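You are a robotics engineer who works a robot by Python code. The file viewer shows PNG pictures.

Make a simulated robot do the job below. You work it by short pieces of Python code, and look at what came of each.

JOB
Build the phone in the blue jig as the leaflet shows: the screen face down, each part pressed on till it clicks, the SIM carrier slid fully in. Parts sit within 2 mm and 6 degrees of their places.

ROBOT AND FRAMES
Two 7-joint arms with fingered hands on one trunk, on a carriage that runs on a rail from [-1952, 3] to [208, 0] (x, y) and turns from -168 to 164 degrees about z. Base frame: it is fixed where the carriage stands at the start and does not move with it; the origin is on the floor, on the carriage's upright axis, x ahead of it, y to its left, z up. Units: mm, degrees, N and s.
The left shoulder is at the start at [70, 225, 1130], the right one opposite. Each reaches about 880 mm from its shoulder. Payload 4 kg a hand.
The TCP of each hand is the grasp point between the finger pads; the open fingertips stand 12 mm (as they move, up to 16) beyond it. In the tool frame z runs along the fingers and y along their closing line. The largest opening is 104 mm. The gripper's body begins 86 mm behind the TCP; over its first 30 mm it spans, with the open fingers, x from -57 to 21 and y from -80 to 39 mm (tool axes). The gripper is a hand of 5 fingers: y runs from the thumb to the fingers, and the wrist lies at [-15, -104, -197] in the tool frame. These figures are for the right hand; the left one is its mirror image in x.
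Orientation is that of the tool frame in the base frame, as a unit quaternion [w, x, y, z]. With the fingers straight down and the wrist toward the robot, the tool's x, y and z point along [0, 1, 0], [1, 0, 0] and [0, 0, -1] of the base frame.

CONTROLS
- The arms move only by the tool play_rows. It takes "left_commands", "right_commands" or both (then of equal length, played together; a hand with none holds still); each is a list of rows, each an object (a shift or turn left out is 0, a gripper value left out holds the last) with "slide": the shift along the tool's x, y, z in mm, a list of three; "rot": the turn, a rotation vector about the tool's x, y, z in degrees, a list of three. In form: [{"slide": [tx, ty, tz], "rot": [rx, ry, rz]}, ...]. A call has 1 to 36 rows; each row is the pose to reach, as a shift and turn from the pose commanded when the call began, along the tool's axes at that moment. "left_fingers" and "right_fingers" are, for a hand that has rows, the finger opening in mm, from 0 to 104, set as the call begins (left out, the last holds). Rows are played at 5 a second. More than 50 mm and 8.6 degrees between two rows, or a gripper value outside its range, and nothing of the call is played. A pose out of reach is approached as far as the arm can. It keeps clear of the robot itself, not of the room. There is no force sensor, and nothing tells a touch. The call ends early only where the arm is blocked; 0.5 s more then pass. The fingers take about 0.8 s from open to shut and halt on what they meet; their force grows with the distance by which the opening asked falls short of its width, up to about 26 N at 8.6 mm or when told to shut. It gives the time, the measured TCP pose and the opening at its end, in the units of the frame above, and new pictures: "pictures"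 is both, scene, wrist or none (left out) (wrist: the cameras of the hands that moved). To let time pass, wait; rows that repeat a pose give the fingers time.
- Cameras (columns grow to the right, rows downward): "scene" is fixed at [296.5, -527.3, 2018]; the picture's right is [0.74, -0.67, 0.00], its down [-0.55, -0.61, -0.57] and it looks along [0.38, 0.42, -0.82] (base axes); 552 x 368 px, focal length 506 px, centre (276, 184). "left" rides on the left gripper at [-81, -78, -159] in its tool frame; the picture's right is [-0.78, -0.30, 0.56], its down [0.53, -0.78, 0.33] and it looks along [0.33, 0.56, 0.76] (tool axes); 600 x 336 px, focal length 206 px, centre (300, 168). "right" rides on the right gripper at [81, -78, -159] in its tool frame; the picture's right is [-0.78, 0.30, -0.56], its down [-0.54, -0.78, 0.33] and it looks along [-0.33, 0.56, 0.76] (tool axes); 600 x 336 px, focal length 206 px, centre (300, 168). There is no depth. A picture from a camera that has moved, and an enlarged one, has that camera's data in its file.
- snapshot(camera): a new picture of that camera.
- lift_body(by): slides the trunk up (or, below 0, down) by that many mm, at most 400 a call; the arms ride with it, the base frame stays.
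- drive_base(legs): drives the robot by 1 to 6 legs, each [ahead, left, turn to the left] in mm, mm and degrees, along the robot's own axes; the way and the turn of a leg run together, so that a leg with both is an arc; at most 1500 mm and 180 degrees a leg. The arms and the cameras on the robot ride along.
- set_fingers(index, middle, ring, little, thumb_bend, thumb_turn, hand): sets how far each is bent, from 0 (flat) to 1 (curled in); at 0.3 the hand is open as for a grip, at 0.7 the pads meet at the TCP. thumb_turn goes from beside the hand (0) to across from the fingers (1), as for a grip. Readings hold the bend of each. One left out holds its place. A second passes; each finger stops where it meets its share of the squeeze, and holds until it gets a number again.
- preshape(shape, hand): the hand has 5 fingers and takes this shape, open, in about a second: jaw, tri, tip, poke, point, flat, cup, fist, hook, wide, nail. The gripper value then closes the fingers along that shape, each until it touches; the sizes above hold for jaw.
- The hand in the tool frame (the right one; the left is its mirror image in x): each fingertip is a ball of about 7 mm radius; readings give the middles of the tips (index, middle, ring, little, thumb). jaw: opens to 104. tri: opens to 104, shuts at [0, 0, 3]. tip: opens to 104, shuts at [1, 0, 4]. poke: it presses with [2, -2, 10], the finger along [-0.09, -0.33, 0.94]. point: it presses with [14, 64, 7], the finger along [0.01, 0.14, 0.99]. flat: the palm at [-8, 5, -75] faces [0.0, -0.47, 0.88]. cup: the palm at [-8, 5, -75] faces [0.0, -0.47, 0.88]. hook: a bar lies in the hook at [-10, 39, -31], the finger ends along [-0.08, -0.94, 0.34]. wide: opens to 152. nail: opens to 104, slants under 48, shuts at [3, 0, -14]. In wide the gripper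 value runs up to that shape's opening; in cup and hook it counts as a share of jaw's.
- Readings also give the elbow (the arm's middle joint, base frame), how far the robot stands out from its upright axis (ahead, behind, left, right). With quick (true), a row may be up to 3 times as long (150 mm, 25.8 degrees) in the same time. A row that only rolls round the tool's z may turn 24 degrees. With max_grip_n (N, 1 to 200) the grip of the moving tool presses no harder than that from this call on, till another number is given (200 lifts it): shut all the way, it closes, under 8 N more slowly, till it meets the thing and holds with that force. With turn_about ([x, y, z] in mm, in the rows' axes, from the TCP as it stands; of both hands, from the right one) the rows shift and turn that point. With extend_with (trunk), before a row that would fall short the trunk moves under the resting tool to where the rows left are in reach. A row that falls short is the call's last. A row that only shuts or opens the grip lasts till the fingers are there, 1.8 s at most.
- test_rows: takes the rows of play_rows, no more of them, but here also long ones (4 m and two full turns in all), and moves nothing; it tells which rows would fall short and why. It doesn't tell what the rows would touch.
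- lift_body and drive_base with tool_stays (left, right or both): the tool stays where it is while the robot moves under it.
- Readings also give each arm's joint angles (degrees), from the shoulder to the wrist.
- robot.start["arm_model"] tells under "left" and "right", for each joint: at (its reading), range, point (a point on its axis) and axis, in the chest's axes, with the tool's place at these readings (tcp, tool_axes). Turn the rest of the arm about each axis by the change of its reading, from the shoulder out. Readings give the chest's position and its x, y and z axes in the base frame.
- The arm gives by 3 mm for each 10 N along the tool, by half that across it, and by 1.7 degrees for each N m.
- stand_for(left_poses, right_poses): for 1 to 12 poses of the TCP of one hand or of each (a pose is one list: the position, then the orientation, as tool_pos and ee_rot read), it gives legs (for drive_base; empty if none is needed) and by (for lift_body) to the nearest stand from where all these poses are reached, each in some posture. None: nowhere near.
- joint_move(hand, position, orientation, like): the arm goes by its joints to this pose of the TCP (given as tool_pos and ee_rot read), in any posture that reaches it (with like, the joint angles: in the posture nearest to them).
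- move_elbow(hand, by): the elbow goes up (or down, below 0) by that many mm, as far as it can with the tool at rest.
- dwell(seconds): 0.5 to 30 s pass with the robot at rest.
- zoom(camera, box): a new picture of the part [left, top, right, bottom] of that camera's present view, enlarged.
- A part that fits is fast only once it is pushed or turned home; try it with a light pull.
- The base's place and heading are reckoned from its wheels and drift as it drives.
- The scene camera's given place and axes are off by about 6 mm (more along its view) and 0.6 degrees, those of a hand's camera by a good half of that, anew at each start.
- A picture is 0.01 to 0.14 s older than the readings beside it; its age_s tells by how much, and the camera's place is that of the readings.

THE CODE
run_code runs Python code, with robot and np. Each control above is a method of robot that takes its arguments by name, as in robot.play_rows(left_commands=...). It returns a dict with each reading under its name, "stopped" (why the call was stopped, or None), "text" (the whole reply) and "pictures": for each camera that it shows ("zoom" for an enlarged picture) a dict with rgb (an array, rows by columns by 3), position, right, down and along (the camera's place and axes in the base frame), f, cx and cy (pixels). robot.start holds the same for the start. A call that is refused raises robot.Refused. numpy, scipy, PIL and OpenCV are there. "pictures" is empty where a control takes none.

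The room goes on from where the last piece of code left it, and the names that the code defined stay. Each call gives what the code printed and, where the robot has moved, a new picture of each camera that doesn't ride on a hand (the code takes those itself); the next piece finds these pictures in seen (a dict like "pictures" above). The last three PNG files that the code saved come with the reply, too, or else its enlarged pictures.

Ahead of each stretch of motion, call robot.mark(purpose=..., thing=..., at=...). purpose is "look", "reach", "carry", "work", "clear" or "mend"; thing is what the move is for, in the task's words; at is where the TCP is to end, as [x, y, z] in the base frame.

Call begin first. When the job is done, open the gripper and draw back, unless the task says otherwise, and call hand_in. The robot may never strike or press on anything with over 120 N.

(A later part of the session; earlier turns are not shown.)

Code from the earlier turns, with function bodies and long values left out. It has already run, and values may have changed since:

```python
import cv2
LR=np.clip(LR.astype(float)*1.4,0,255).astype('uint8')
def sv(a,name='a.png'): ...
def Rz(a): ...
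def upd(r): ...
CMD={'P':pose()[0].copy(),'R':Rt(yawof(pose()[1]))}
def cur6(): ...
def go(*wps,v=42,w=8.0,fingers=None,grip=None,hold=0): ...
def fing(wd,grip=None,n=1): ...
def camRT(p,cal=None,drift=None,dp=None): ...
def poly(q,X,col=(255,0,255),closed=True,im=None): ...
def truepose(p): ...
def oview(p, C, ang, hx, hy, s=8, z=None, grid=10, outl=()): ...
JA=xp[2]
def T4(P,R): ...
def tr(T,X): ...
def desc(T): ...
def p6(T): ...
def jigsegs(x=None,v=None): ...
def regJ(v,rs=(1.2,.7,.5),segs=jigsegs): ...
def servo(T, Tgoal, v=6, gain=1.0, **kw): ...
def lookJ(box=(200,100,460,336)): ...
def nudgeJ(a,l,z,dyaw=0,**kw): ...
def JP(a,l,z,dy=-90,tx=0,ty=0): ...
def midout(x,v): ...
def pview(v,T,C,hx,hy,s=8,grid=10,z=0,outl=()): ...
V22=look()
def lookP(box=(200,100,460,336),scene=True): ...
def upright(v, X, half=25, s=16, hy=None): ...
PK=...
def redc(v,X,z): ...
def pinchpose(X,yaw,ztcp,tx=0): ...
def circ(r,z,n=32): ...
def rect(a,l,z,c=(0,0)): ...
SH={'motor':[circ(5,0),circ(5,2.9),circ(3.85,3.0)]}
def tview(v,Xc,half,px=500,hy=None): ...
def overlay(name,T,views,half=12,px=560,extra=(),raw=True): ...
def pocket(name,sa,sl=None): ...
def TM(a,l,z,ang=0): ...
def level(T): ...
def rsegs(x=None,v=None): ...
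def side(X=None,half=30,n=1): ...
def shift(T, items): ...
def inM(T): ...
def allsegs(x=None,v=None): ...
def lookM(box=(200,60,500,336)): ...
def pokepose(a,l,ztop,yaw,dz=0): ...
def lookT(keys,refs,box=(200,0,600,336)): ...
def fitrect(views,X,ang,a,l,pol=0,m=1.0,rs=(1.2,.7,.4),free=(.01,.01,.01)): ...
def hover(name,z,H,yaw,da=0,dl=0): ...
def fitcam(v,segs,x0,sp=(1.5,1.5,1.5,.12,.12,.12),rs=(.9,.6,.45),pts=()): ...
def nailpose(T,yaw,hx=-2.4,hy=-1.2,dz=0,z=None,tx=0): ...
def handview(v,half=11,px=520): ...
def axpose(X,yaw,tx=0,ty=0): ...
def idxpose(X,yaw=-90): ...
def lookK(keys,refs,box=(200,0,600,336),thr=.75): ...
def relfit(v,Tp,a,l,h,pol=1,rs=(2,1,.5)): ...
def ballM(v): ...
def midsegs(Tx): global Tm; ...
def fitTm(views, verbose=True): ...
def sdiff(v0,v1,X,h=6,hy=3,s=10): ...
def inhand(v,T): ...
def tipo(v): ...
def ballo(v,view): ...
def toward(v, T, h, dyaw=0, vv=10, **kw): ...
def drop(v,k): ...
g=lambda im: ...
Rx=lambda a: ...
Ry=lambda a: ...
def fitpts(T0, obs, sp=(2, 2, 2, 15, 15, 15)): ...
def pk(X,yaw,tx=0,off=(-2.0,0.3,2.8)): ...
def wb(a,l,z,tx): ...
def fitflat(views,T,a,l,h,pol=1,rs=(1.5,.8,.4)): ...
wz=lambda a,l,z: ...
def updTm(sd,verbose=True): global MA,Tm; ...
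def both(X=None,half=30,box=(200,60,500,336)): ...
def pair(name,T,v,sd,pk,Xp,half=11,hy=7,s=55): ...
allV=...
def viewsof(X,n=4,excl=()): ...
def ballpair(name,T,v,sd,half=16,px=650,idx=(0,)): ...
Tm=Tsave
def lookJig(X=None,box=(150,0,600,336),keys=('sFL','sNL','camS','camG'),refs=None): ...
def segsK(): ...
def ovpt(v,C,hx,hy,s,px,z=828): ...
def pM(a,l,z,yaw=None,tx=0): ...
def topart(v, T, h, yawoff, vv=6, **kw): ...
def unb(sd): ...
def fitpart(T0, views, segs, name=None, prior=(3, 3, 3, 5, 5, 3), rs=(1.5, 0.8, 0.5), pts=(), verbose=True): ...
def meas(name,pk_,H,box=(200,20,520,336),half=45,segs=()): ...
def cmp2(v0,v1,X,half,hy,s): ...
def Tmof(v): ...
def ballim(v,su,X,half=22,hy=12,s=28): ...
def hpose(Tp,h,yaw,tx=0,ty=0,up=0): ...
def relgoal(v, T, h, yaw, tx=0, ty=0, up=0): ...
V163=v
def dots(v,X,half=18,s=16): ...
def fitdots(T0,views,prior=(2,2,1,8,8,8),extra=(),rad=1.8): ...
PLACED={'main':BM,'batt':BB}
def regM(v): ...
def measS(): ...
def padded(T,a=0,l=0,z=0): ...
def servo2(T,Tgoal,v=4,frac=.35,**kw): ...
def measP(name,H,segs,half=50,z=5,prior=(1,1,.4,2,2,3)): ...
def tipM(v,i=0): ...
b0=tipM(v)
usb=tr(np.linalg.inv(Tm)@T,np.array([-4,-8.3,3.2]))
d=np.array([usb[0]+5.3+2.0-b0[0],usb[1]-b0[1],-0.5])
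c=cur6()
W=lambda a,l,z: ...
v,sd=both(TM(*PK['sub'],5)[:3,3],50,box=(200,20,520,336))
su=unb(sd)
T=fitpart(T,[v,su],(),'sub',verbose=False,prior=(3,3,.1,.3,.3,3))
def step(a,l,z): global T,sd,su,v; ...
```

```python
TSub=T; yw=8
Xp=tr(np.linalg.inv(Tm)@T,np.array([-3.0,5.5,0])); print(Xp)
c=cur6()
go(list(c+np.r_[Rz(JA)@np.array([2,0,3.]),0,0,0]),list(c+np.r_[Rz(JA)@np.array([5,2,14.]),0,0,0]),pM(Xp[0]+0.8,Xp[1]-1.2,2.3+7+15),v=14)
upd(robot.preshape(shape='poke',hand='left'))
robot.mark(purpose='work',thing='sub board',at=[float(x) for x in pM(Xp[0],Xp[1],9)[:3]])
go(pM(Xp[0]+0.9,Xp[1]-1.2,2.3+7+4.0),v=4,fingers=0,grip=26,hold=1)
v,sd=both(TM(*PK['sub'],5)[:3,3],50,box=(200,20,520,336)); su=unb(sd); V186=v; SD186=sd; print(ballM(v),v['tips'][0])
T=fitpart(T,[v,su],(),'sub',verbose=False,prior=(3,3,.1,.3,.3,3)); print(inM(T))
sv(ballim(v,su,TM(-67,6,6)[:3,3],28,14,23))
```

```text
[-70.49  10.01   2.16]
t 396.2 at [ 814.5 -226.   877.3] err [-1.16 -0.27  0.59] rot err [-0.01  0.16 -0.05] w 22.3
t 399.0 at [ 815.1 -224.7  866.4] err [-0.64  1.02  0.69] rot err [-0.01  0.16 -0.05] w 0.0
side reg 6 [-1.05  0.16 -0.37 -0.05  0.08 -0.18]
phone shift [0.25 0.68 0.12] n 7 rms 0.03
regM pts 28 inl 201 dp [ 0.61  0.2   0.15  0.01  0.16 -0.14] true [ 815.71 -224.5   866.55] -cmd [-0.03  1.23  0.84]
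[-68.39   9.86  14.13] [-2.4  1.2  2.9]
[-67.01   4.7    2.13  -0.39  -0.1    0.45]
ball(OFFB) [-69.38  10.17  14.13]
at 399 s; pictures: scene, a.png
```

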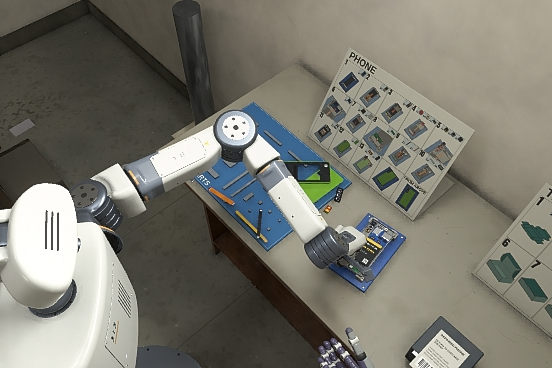

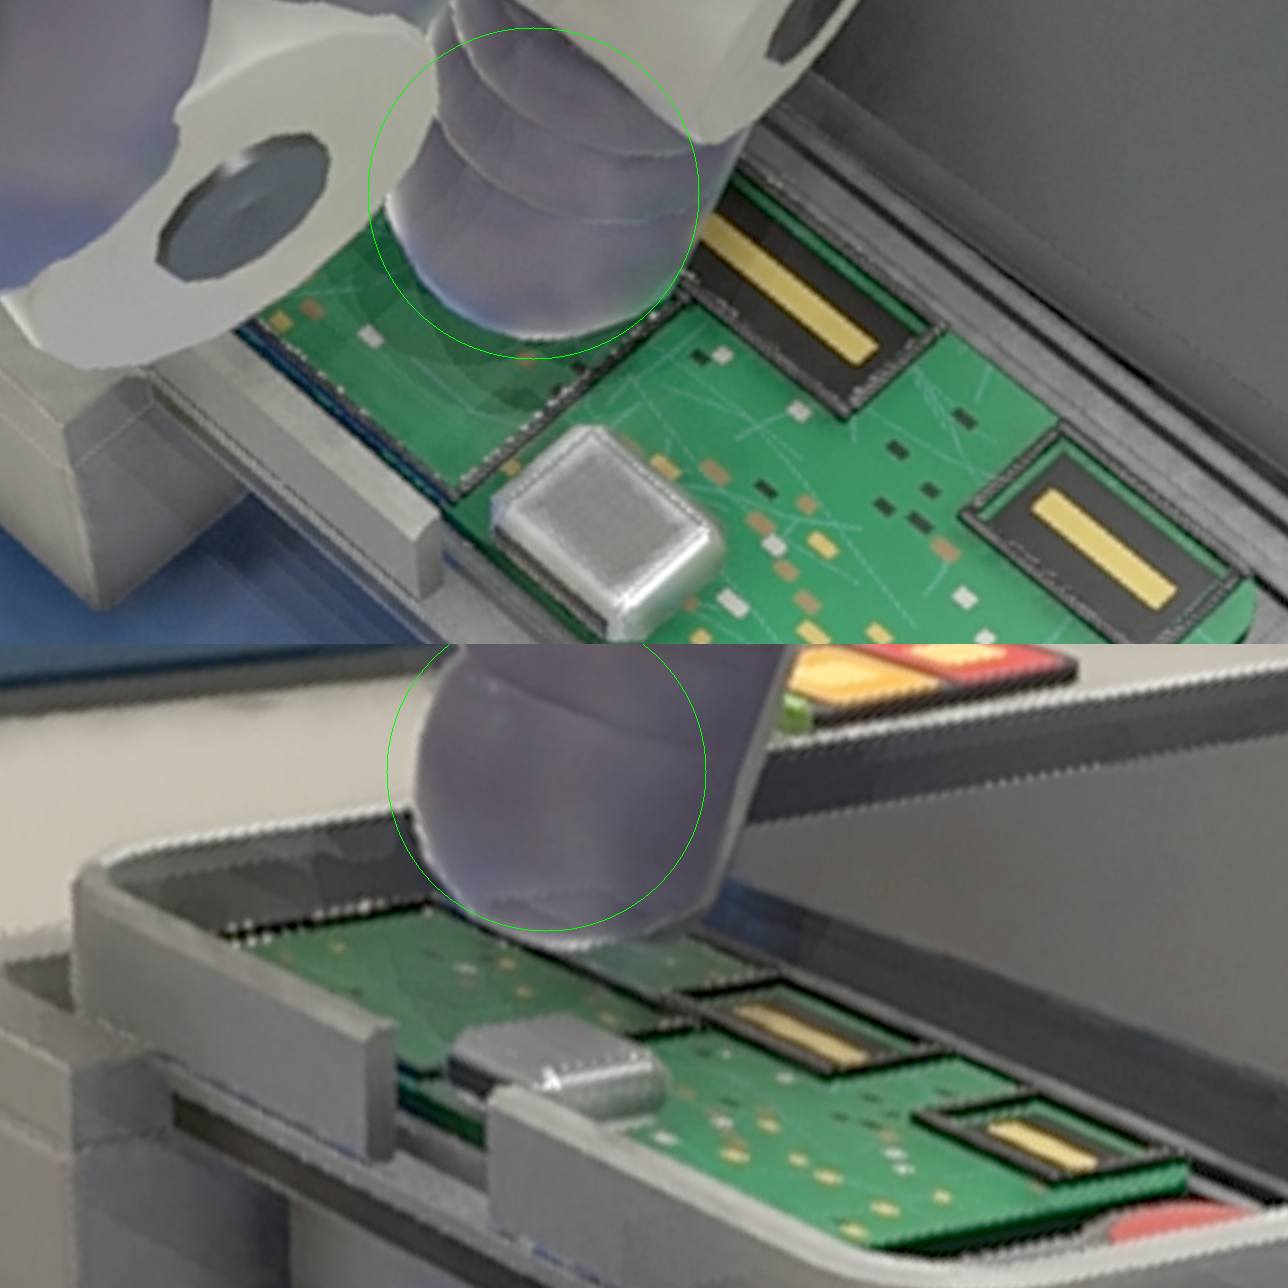

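```python
TSub=T
c=cur6(); W=lambda a,l,z:list(c+np.r_[Rz(JA)@np.array([a,l,z],float),0,0,0])
go(W(-1.3,0.3,-3.0),W(-1.1,-0.5,-7),W(-0.8,-1.6,-11.8),v=3.5,hold=1)
v,sd=both(TM(*PK['sub'],5)[:3,3],50,box=(200,20,520,336)); su=unb(sd); V187=v; print(ballM(v),v['tips'][0])
T=fitpart(TM(-67,4.3,1.2),[v,su],(),'sub',verbose=False,prior=(3,3,1,2,2,3)); print(inM(T))
for p in[(7.5,-19,.5),(7.5,-2,.5),(-6,-6,3),(0,24,1),(-3,-22,0)]: print(p,sdiff(SD186,sd,tr(TSub,np.array(p,float)),3,1.2))
sv(ballim(v,su,TM(-67,6,6)[:3,3],28,14,23))
```

```text
t 400.3 at [ 814.8 -226.3  861.3] err [-0.38  1.12  7.39] rot err [-0.05 -0.41  0.19] w 0.0
side reg 6 [-1.79  1.04  0.67 -0.09  0.02 -0.15]
phone shift [0.35 0.23 0.04] n 8 rms 0.07
regM pts 27 inl 191 dp [ 0.58  1.7  -0.38 -0.1   0.23 -0.19] true [ 815.38 -224.6   860.92] -cmd [0.21 2.82 7.01]
[-69.8   10.26   8.32] [-2.3  0.2  3.1]
[-66.43   4.81   0.73  -0.33  -0.07   0.32]
(7.5, -19, 0.5) [0.65 1.28 0.99]
(7.5, -2, 0.5) [0.53 1.29 0.98]
(-6, -6, 3) [0.73 1.33 0.97]
(0, 24, 1) None
(-3, -22, 0) [0.76 1.09 0.59]
ball(OFFB) [-69.8   10.46   8.52]
at 400 s; pictures: scene, a.png
```

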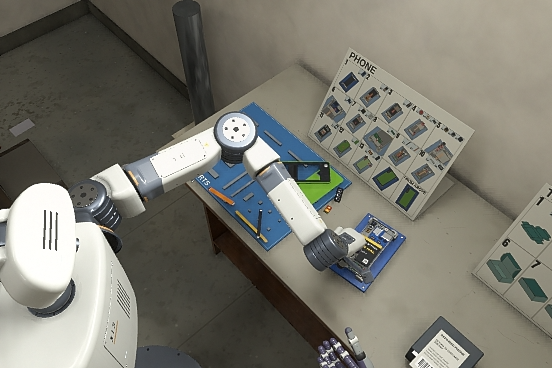

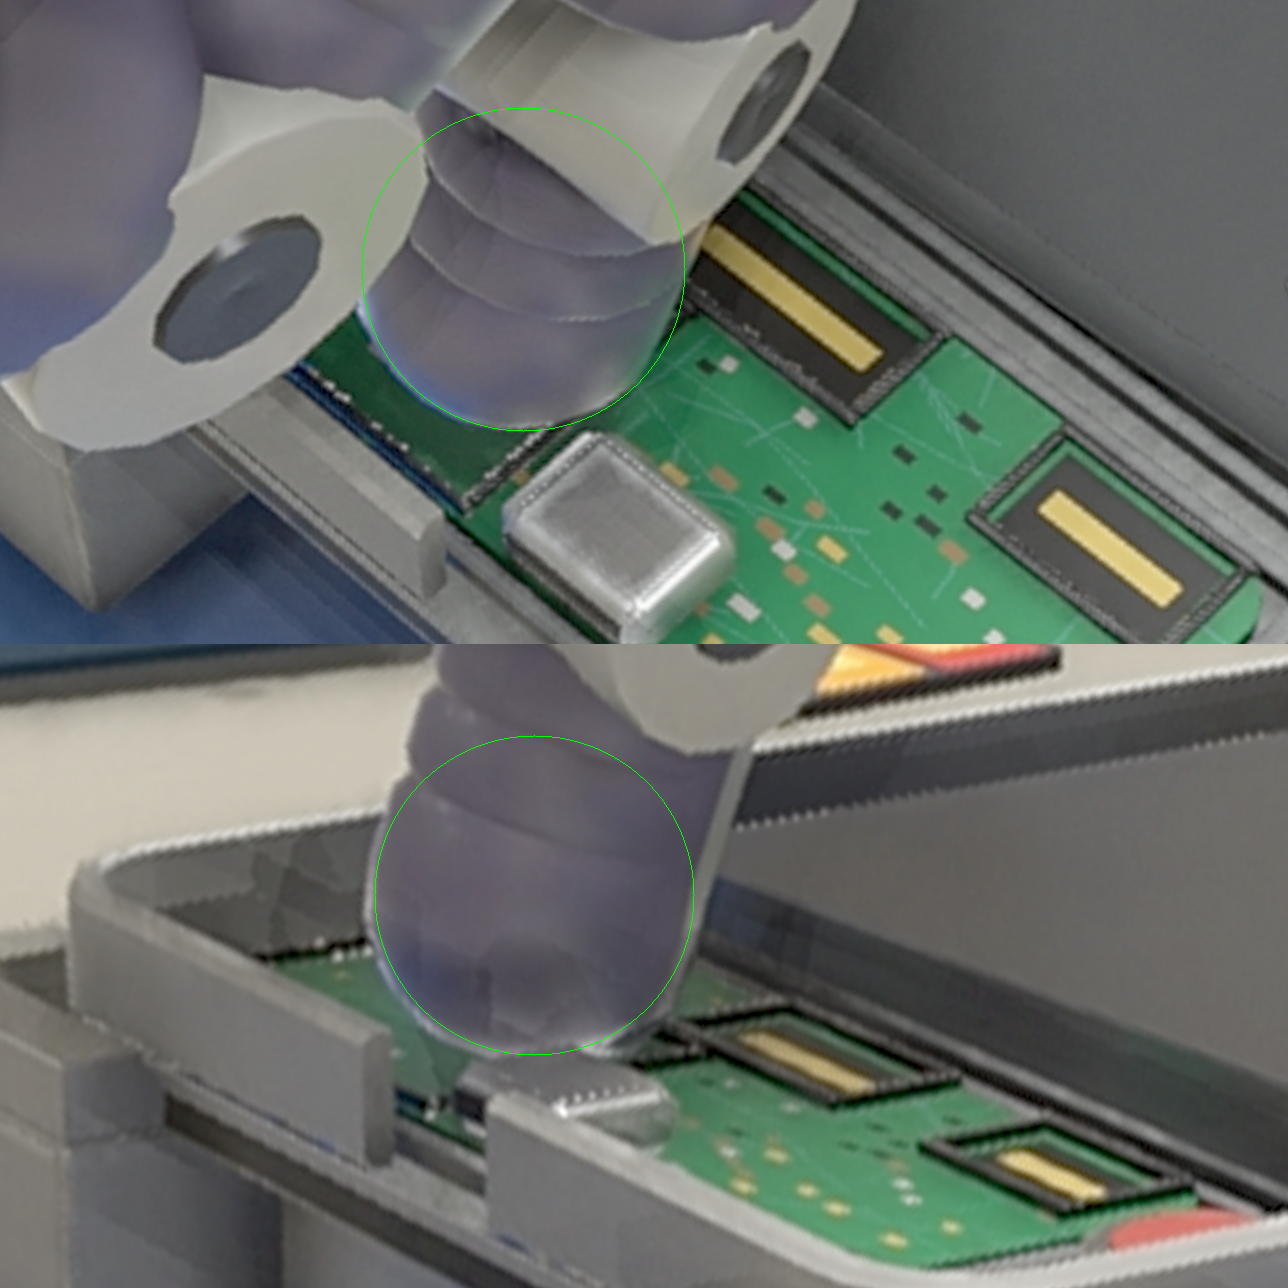

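```python
robot.mark(purpose='clear',thing='sub board',at=[float(x) for x in pM(-68,10,36)[:3]])
go(pM(-68,9,36),v=13)
v,sd=both(TM(*PK['sub'],5)[:3,3],50,box=(200,20,520,336)); su=unb(sd); V188=v; SD188=sd
T=fitpart(TM(-66.7,4.5,1.1),[v,su],(),'sub',verbose=False,prior=(3,3,1,2,2,3)); print(inM(T))
for p in[(7.5,-19,.5),(7.5,-2,.5),(-6,-6,3),(0,25,1)]: print(p,sdiff(SD186,sd,tr(TSub,np.array(p,float)),3,1.2))
sv(pair('sub',T,v,su,pocket('sub',22.7,52.7),TM(*PK['sub'],3)[:3,3],42,22,16))
for k,v_ in list(globals().items()):
    if isinstance(v_,dict) and 'rgb' in v_ and 'cam' in v_ and k[0]=='V' and k not in allV: allV[k]=v_
ks=viewsof([712,165,837],6); print(ks,[camRT(allV[k])[1].round() for k in ks])
s4=side(np.array([720,90,838.]),110); SD4=s4
sv(g(np.vstack([np.hstack([tview(allV[k],np.array([712,165,837.]),65,480)['rgb'] for k in ks[i:i+3]]) for i in(0,3)])),'b1.png')
sv(g(upright(s4,np.array([735,60,836.]),62,11,36)['rgb']),'b2.png')
```

```text
t 401.5 at [ 816.9 -225.2  889.6] err [-0.54  0.57  1.19] rot err [-0.08 -0.09 -0.05] w 0.0
side reg 6 [-0.92  0.13 -0.2  -0.05  0.08 -0.17]
phone shift [ 0.15  0.1  -0.06] n 7 rms 0.04
regM pts 28 inl 212 dp [ 1.91  3.09  0.45 -0.12  0.07 -0.07] true [ 817.02 -224.32  889.03] -cmd [-0.42  1.44  0.62]
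[-66.6    4.54   0.86  -0.21  -0.2    0.21]
(7.5, -19, 0.5) [0.57 1.2  0.99]
(7.5, -2, 0.5) [0.56 1.22 0.98]
(-6, -6, 3) [0.54 1.18 0.95]
(0, 25, 1) [-1.89  1.42  0.67]
['V2', 'V22', 'V21', 'V3', 'V128', 'V127'] [array([ 761.,  135., 1165.]), array([ 850.,  293., 1016.]), array([ 850.,  294., 1016.]), array([ 831.,  355., 1081.]), array([835.,  62., 984.]), array([835.,  61., 984.])]
side reg 6 [-0.87 -0.05 -0.14 -0.05  0.09 -0.15]
at 401 s; pictures: scene, a.png, b1.png, b2.png
```

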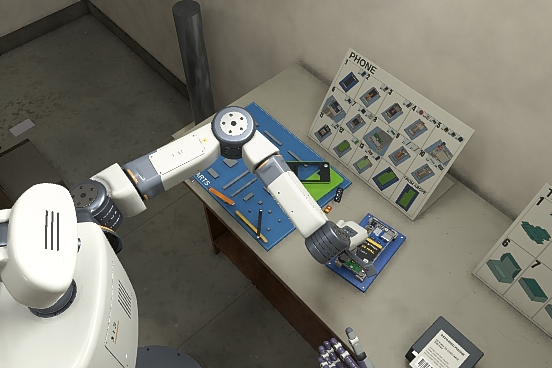

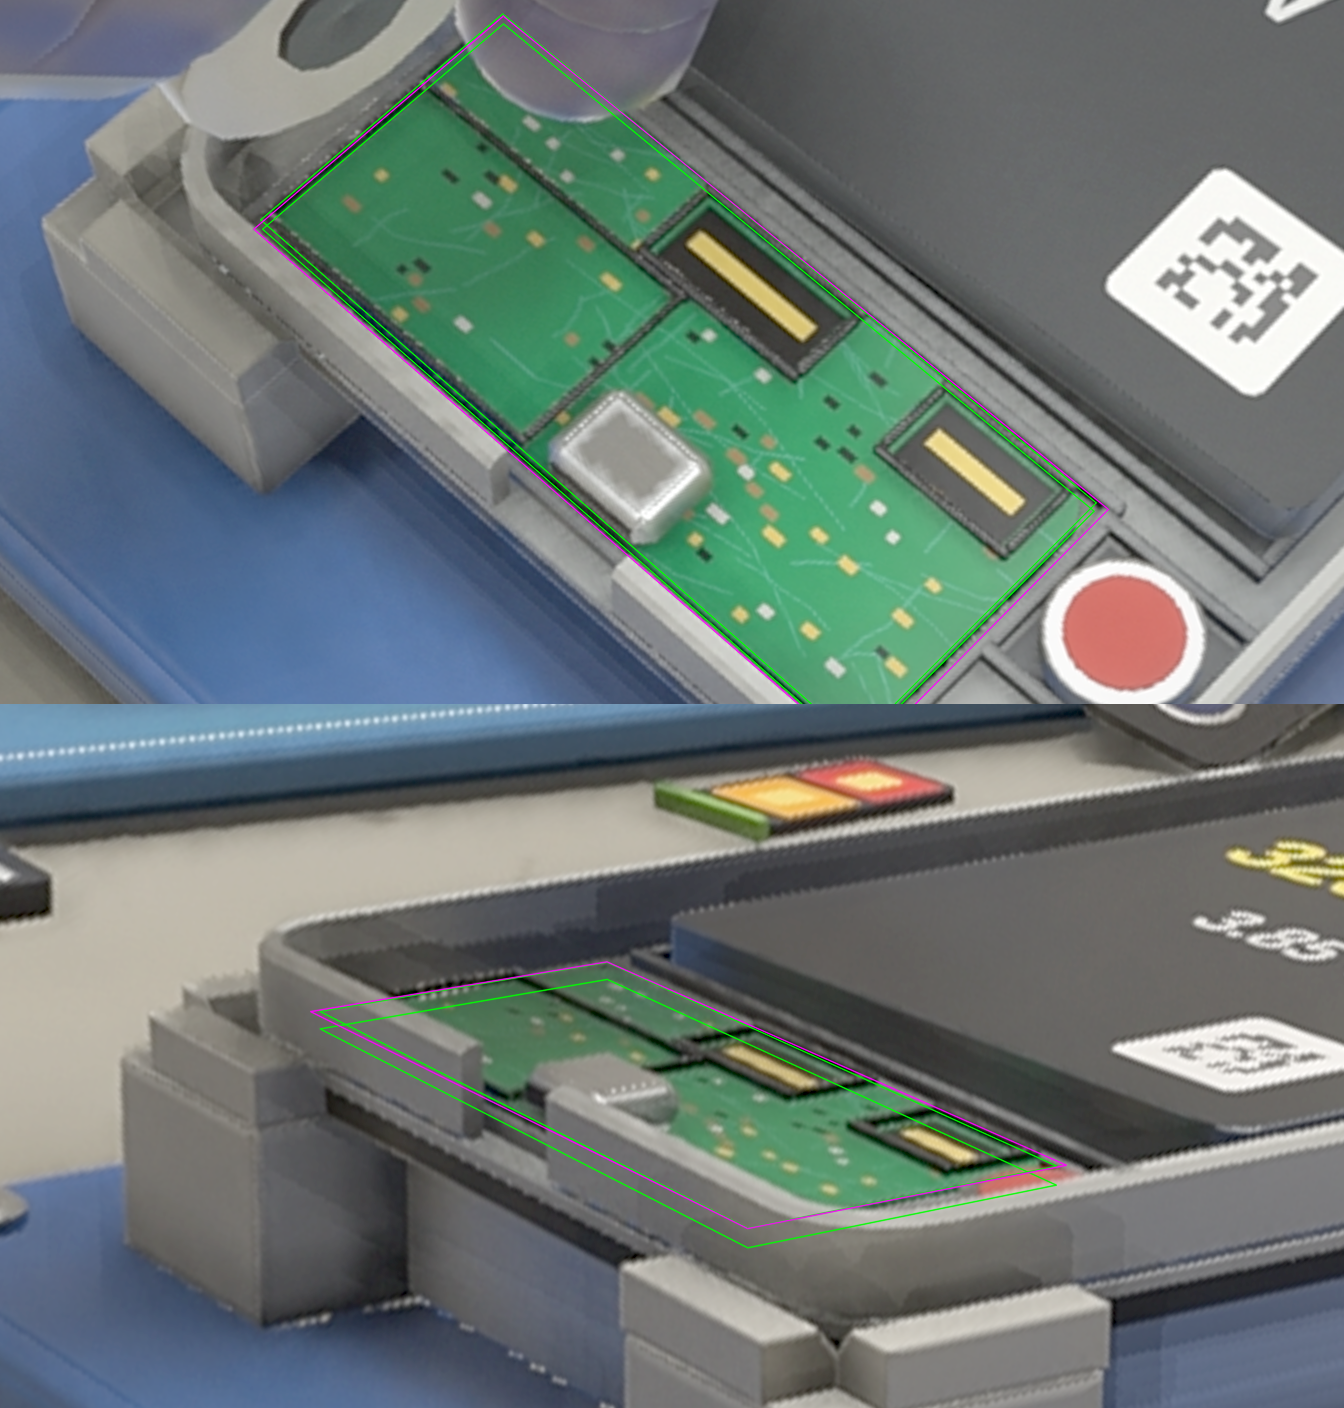

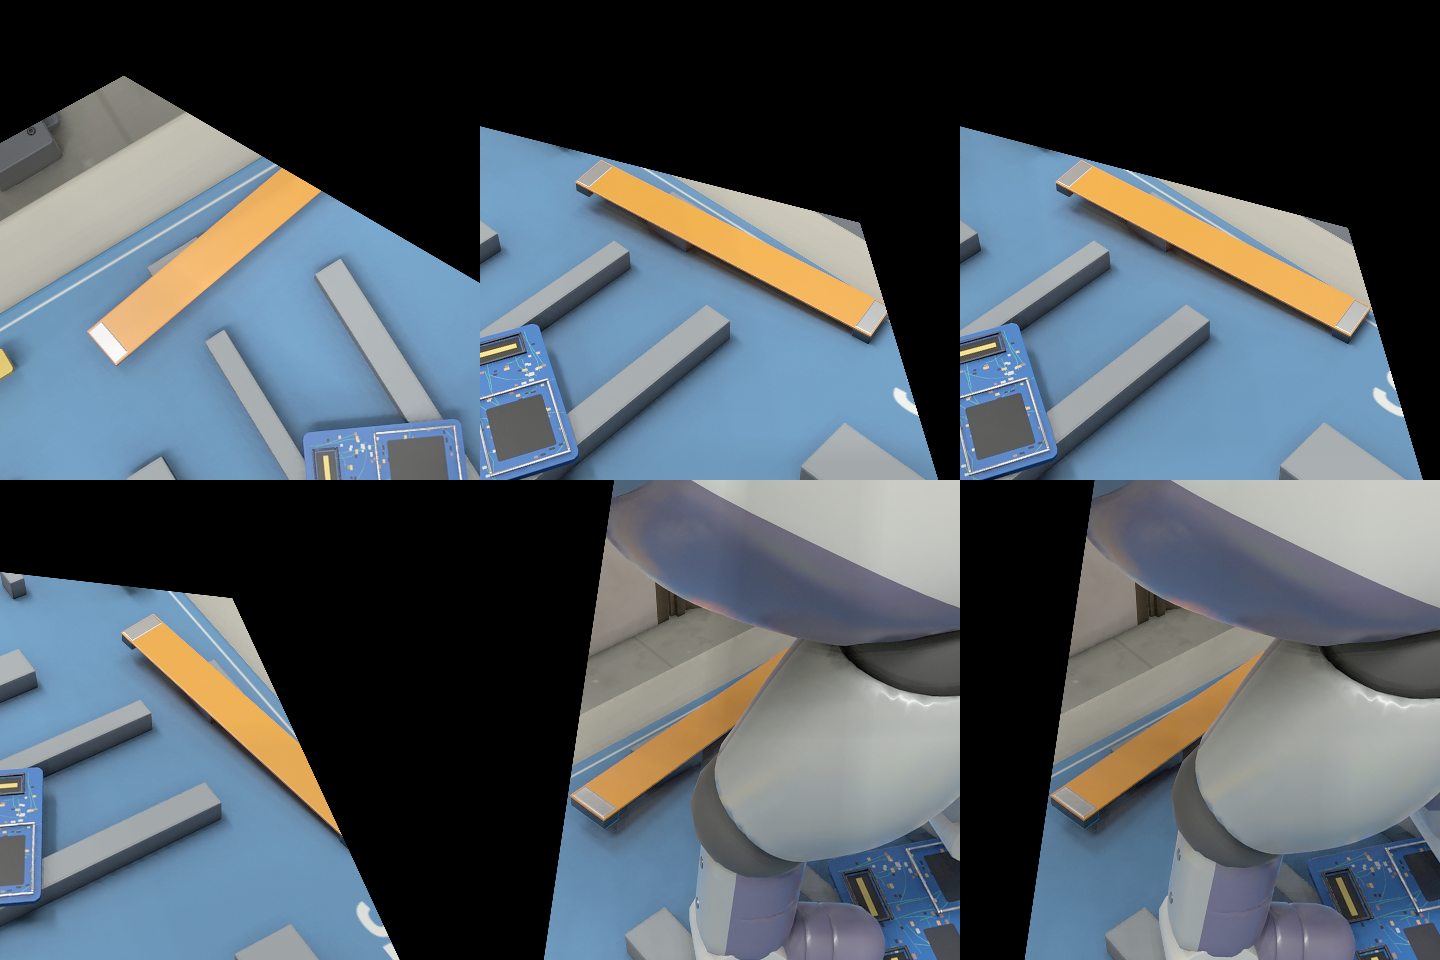

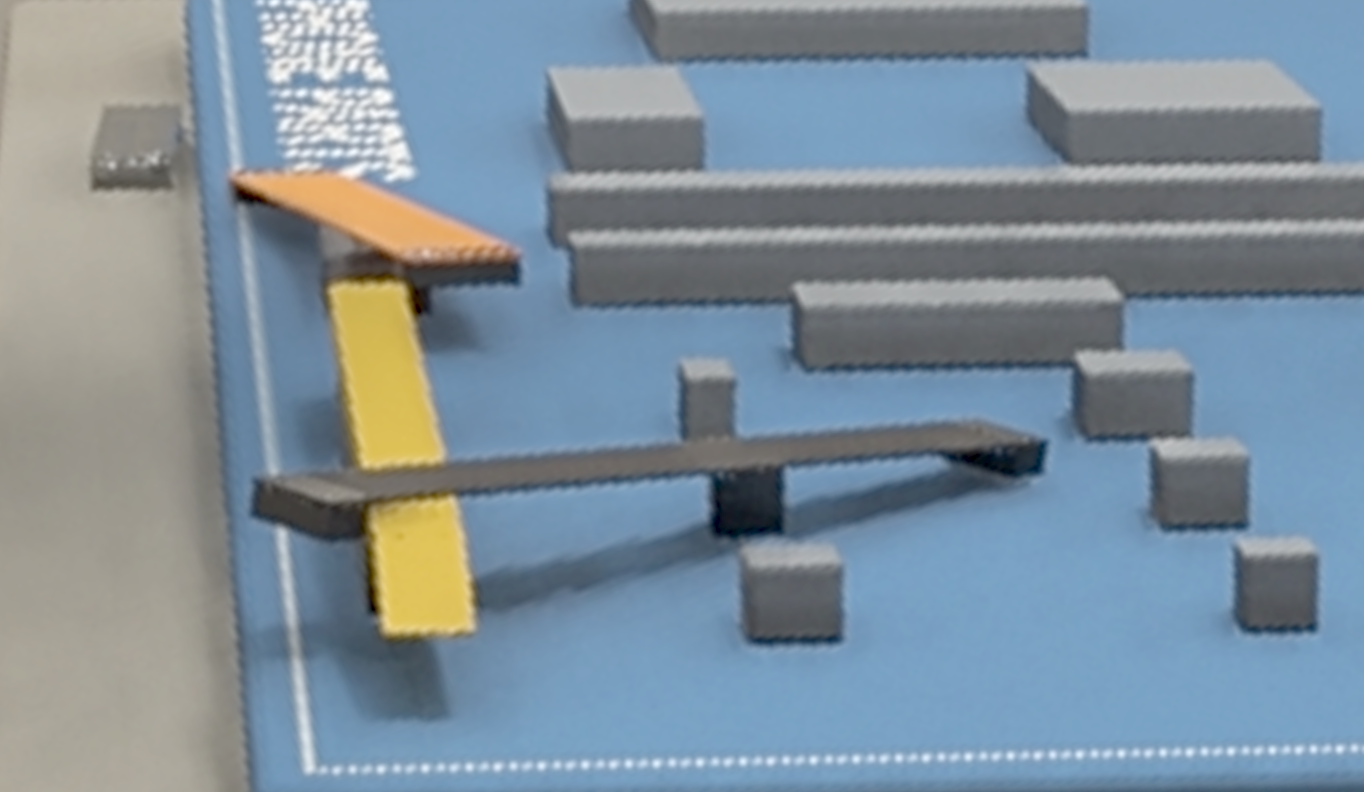

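```python
BU=np.linalg.inv(Tm)@T; PLACED['sub']=BU
Xo=np.array([712,170,835.])
QO=[upright(v_,Xo,62,11,30) for v_ in(V22,)]+[upright(SD4,Xo,30,22.73,14.52)]
sv(g(np.vstack([q['rgb'][:660,:1364] for q in QO])),'b1.png'); print([q['rgb'].shape for q in QO])
sv(cv2.resize(LR[660:1150,1420:2340],None,fx=1.6,fy=1.6,interpolation=cv2.INTER_CUBIC),'l2.png')
```

```text
Traceback (most recent call last):
  File "code293", line 4, in <module>
    sv(g(np.vstack([q['rgb'][:660,:1364] for q in QO])),'b1.png'); print([q['rgb'].shape for q in QO])
         ~~~~~~~~~^^^^^^^^^^^^^^^^^^^^^^^^^^^^^^^^^^^^
ValueError: all the input array dimensions except for the concatenation axis must match exactly, but along dimension 1, the array at index 0 has size 1364 and the array at index 1 has size 1363
at 401 s; pictures: none, as the robot has not moved
```

```python
QO=[upright(V22,Xo,62,11,30),upright(SD4,Xo,31,22,15)]
sv(g(np.vstack([q['rgb'] for q in QO])),'b1.png'); print([q['rgb'].shape for q in QO])
sv(cv2.resize(LR[660:1150,1420:2340],None,fx=1.6,fy=1.6,interpolation=cv2.INTER_CUBIC),'l2.png')
```

```text
[(660, 1364, 3), (660, 1364, 3)]
at 401 s; pictures: b1.png, l2.png
```

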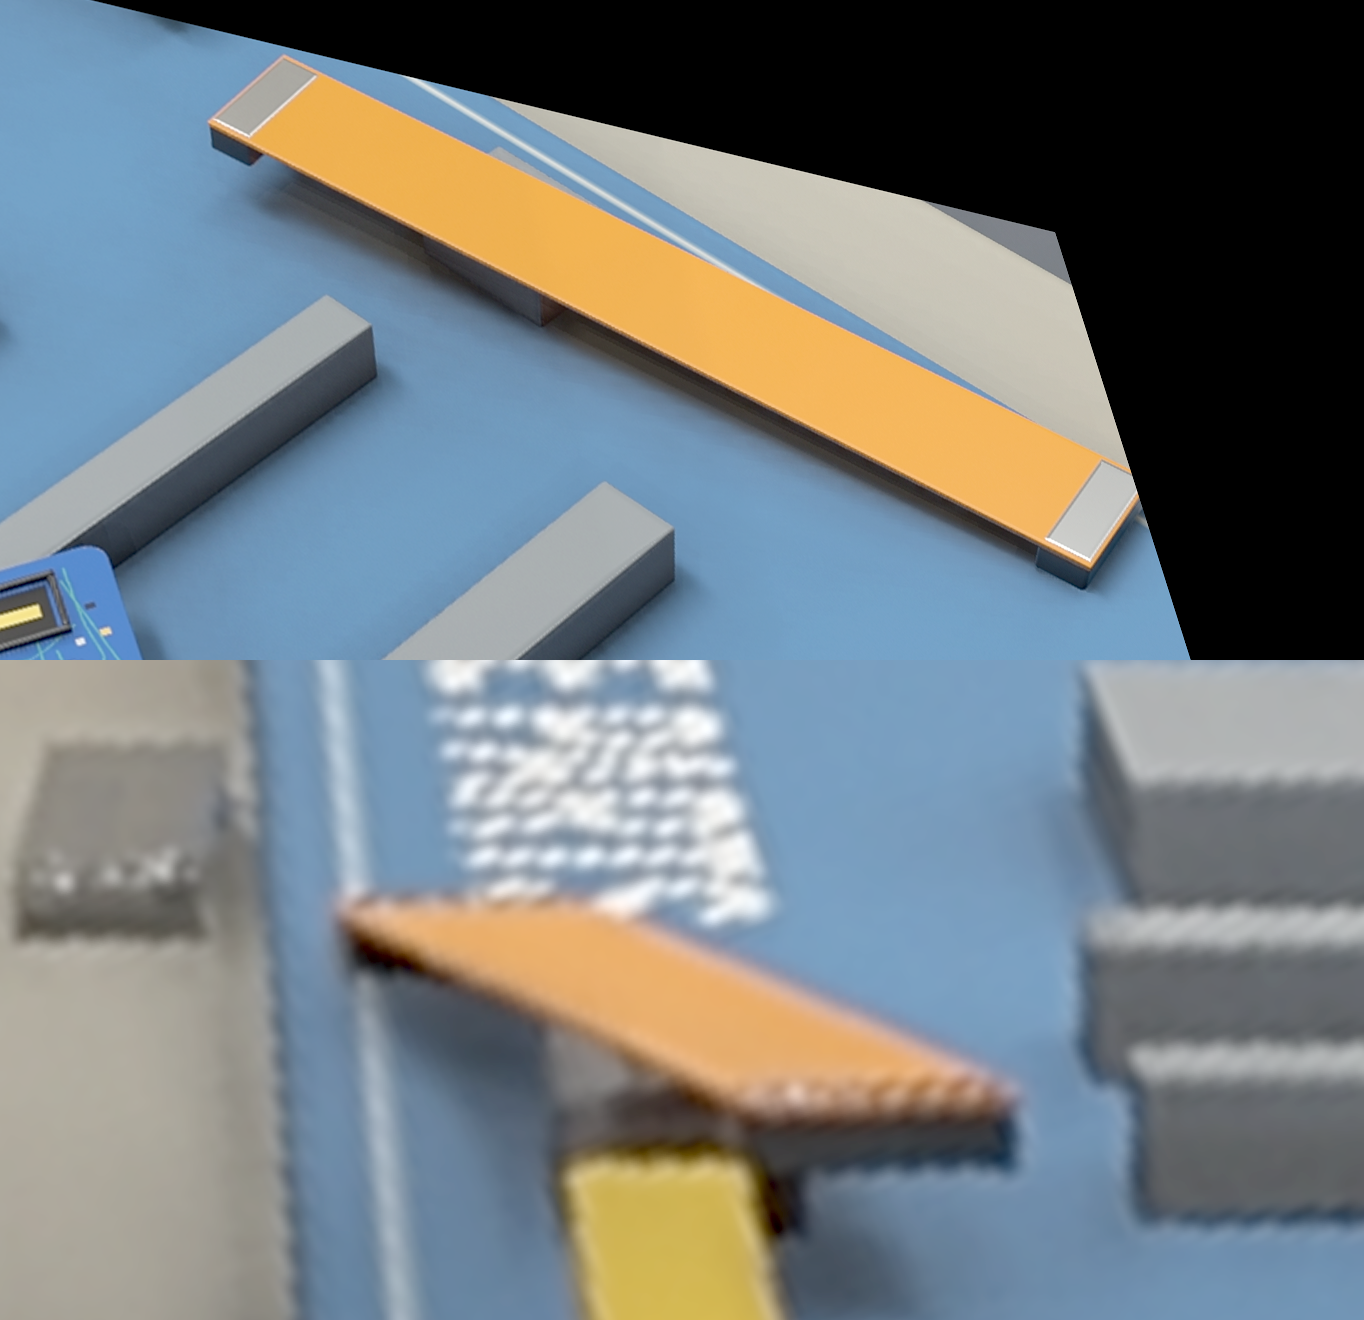

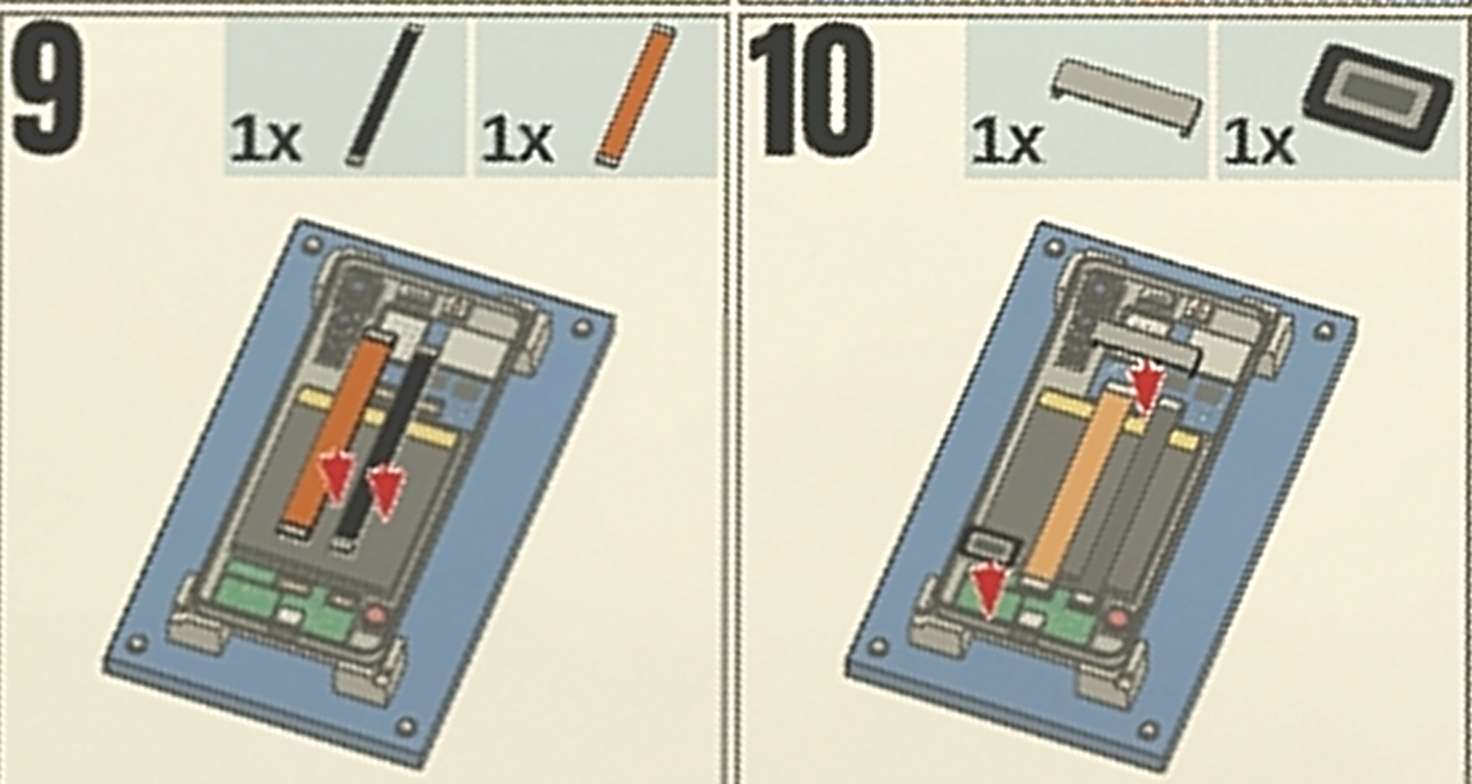

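```python
QB=[upright(SD4,np.array([700,-2,842.]),11,30,8),upright(SD4,np.array([768,56,831.]),11,30,8)]
q3=upright(V163,np.array([735,25,838.]),55,12,30)
sv(g(np.vstack([np.hstack([q['rgb'] for q in QB]),q3['rgb']])),'b1.png')
```

```text
at 401 s; pictures: b1.png
```

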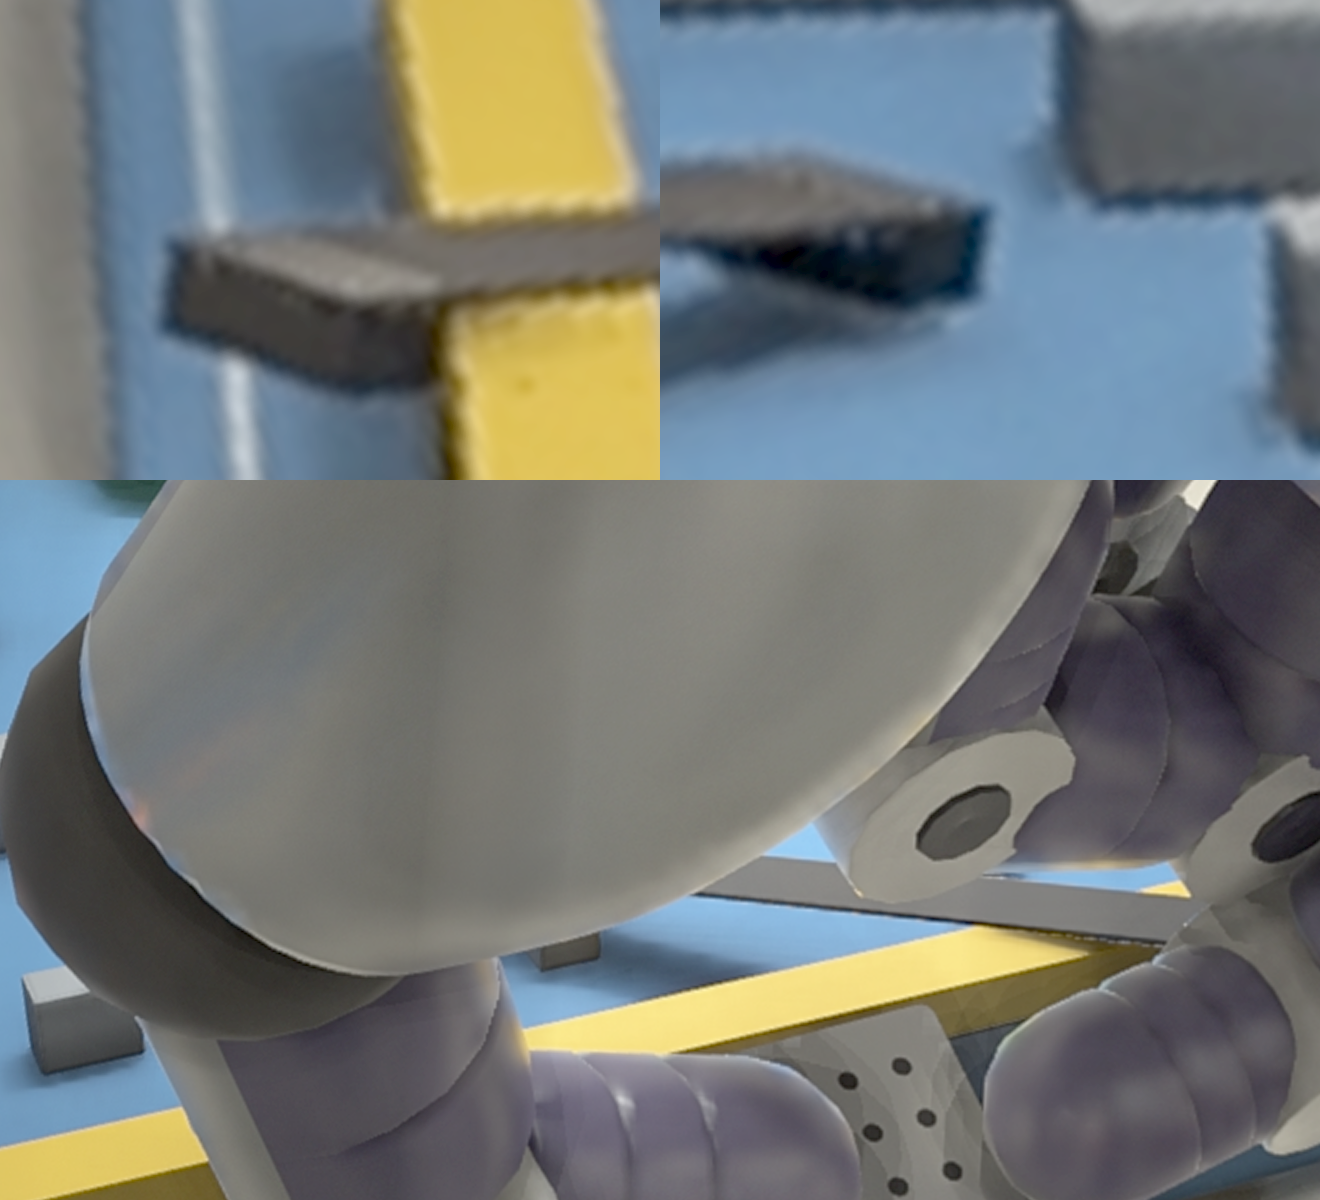

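```python
def flexSH(w_,L=95.5,hb=3.0):
    return [rect(L,w_,0),rect(5,w_,-hb,(L/2-2.5,0)),rect(5,w_,-hb,(-L/2+2.5,0))]
SH['fk']=flexSH(9); SH['fo']=flexSH(12)
L2=47.75
ob=[(QB[0],np.array(X_,float),np.array(u,float),.25) for X_,u in [((-L2,4.5,0),(170,240)),((-L2,4.5,-3),(165,325)),((-L2,-4.5,0),(357,302)),((-L2,-4.5,-3),(352,390))]]
ob+=[(QB[1],np.array(X_,float),np.array(u,float)-[660,0],.25) for X_,u in [((L2,4.5,0),(795,152)),((L2,-4.5,0),(990,207)),((L2,-4.5,-3),(980,293)),((L2-5,-4.5,-3),(905,307))]]
T0_=T4([733,27,837],Rz(41)@Ry(7))
TK=fitpts(T0_,ob,(5,5,5,10,10,10)); print(desc(TK))
sg=[((-32,4.5,0),(-5,4.5,0),0,0),((-30,-4.5,0),(0,-4.5,0),0,0)]
TK=fitpart(TK,[V163],sg,None,prior=(5,5,5,3,3,5),rs=(3,1.5,.7),pts=ob); print(desc(TK), tr(TK,np.array([[L2,0,-3],[-L2,0,0]])))
q1=upright(SD4,np.array([735,25,838.]),55,12,22); q3=upright(V163,np.array([735,25,838.]),55,12,22)
for q in(q1,q3):
    q['rgb']=g(q['rgb'])
    for o in SH['fk']: poly(q,tr(TK,o),(0,255,0))
sv(np.vstack([q1['rgb'],q3['rgb']]),'b1.png')
ks=viewsof([738,25,835],8); print(ks)
sv(g(np.hstack([oview(allV[k],[738,25,835],0,50,50,7,outl=[tr(TK,SH['fk'][0])]) for k in('V2',ks[0])])),'b2.png')
```

```text
res [ 0.1 -0.1 -0.9  0.2  0.8 -0.1 -0.1 -0.1 -0.7  0.   1.1  0.1  0.9  0.2 -1.1 -0.3]
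[731.81  30.04 836.43  44.38   5.75   5.02]
fitpart [] edges 2 rms 0.74 sd [0.1  0.23 0.07 0.44 0.42 0.15]
[731.92  31.4  836.14  44.25   5.72   4.95] [[765.57  64.53 828.41]
 [697.89  -1.75 840.9 ]]
['V112', 'V117', 'V110', 'V116', 'V111', 'V118', 'V119', 'V115']
at 401 s; pictures: b1.png, b2.png
```

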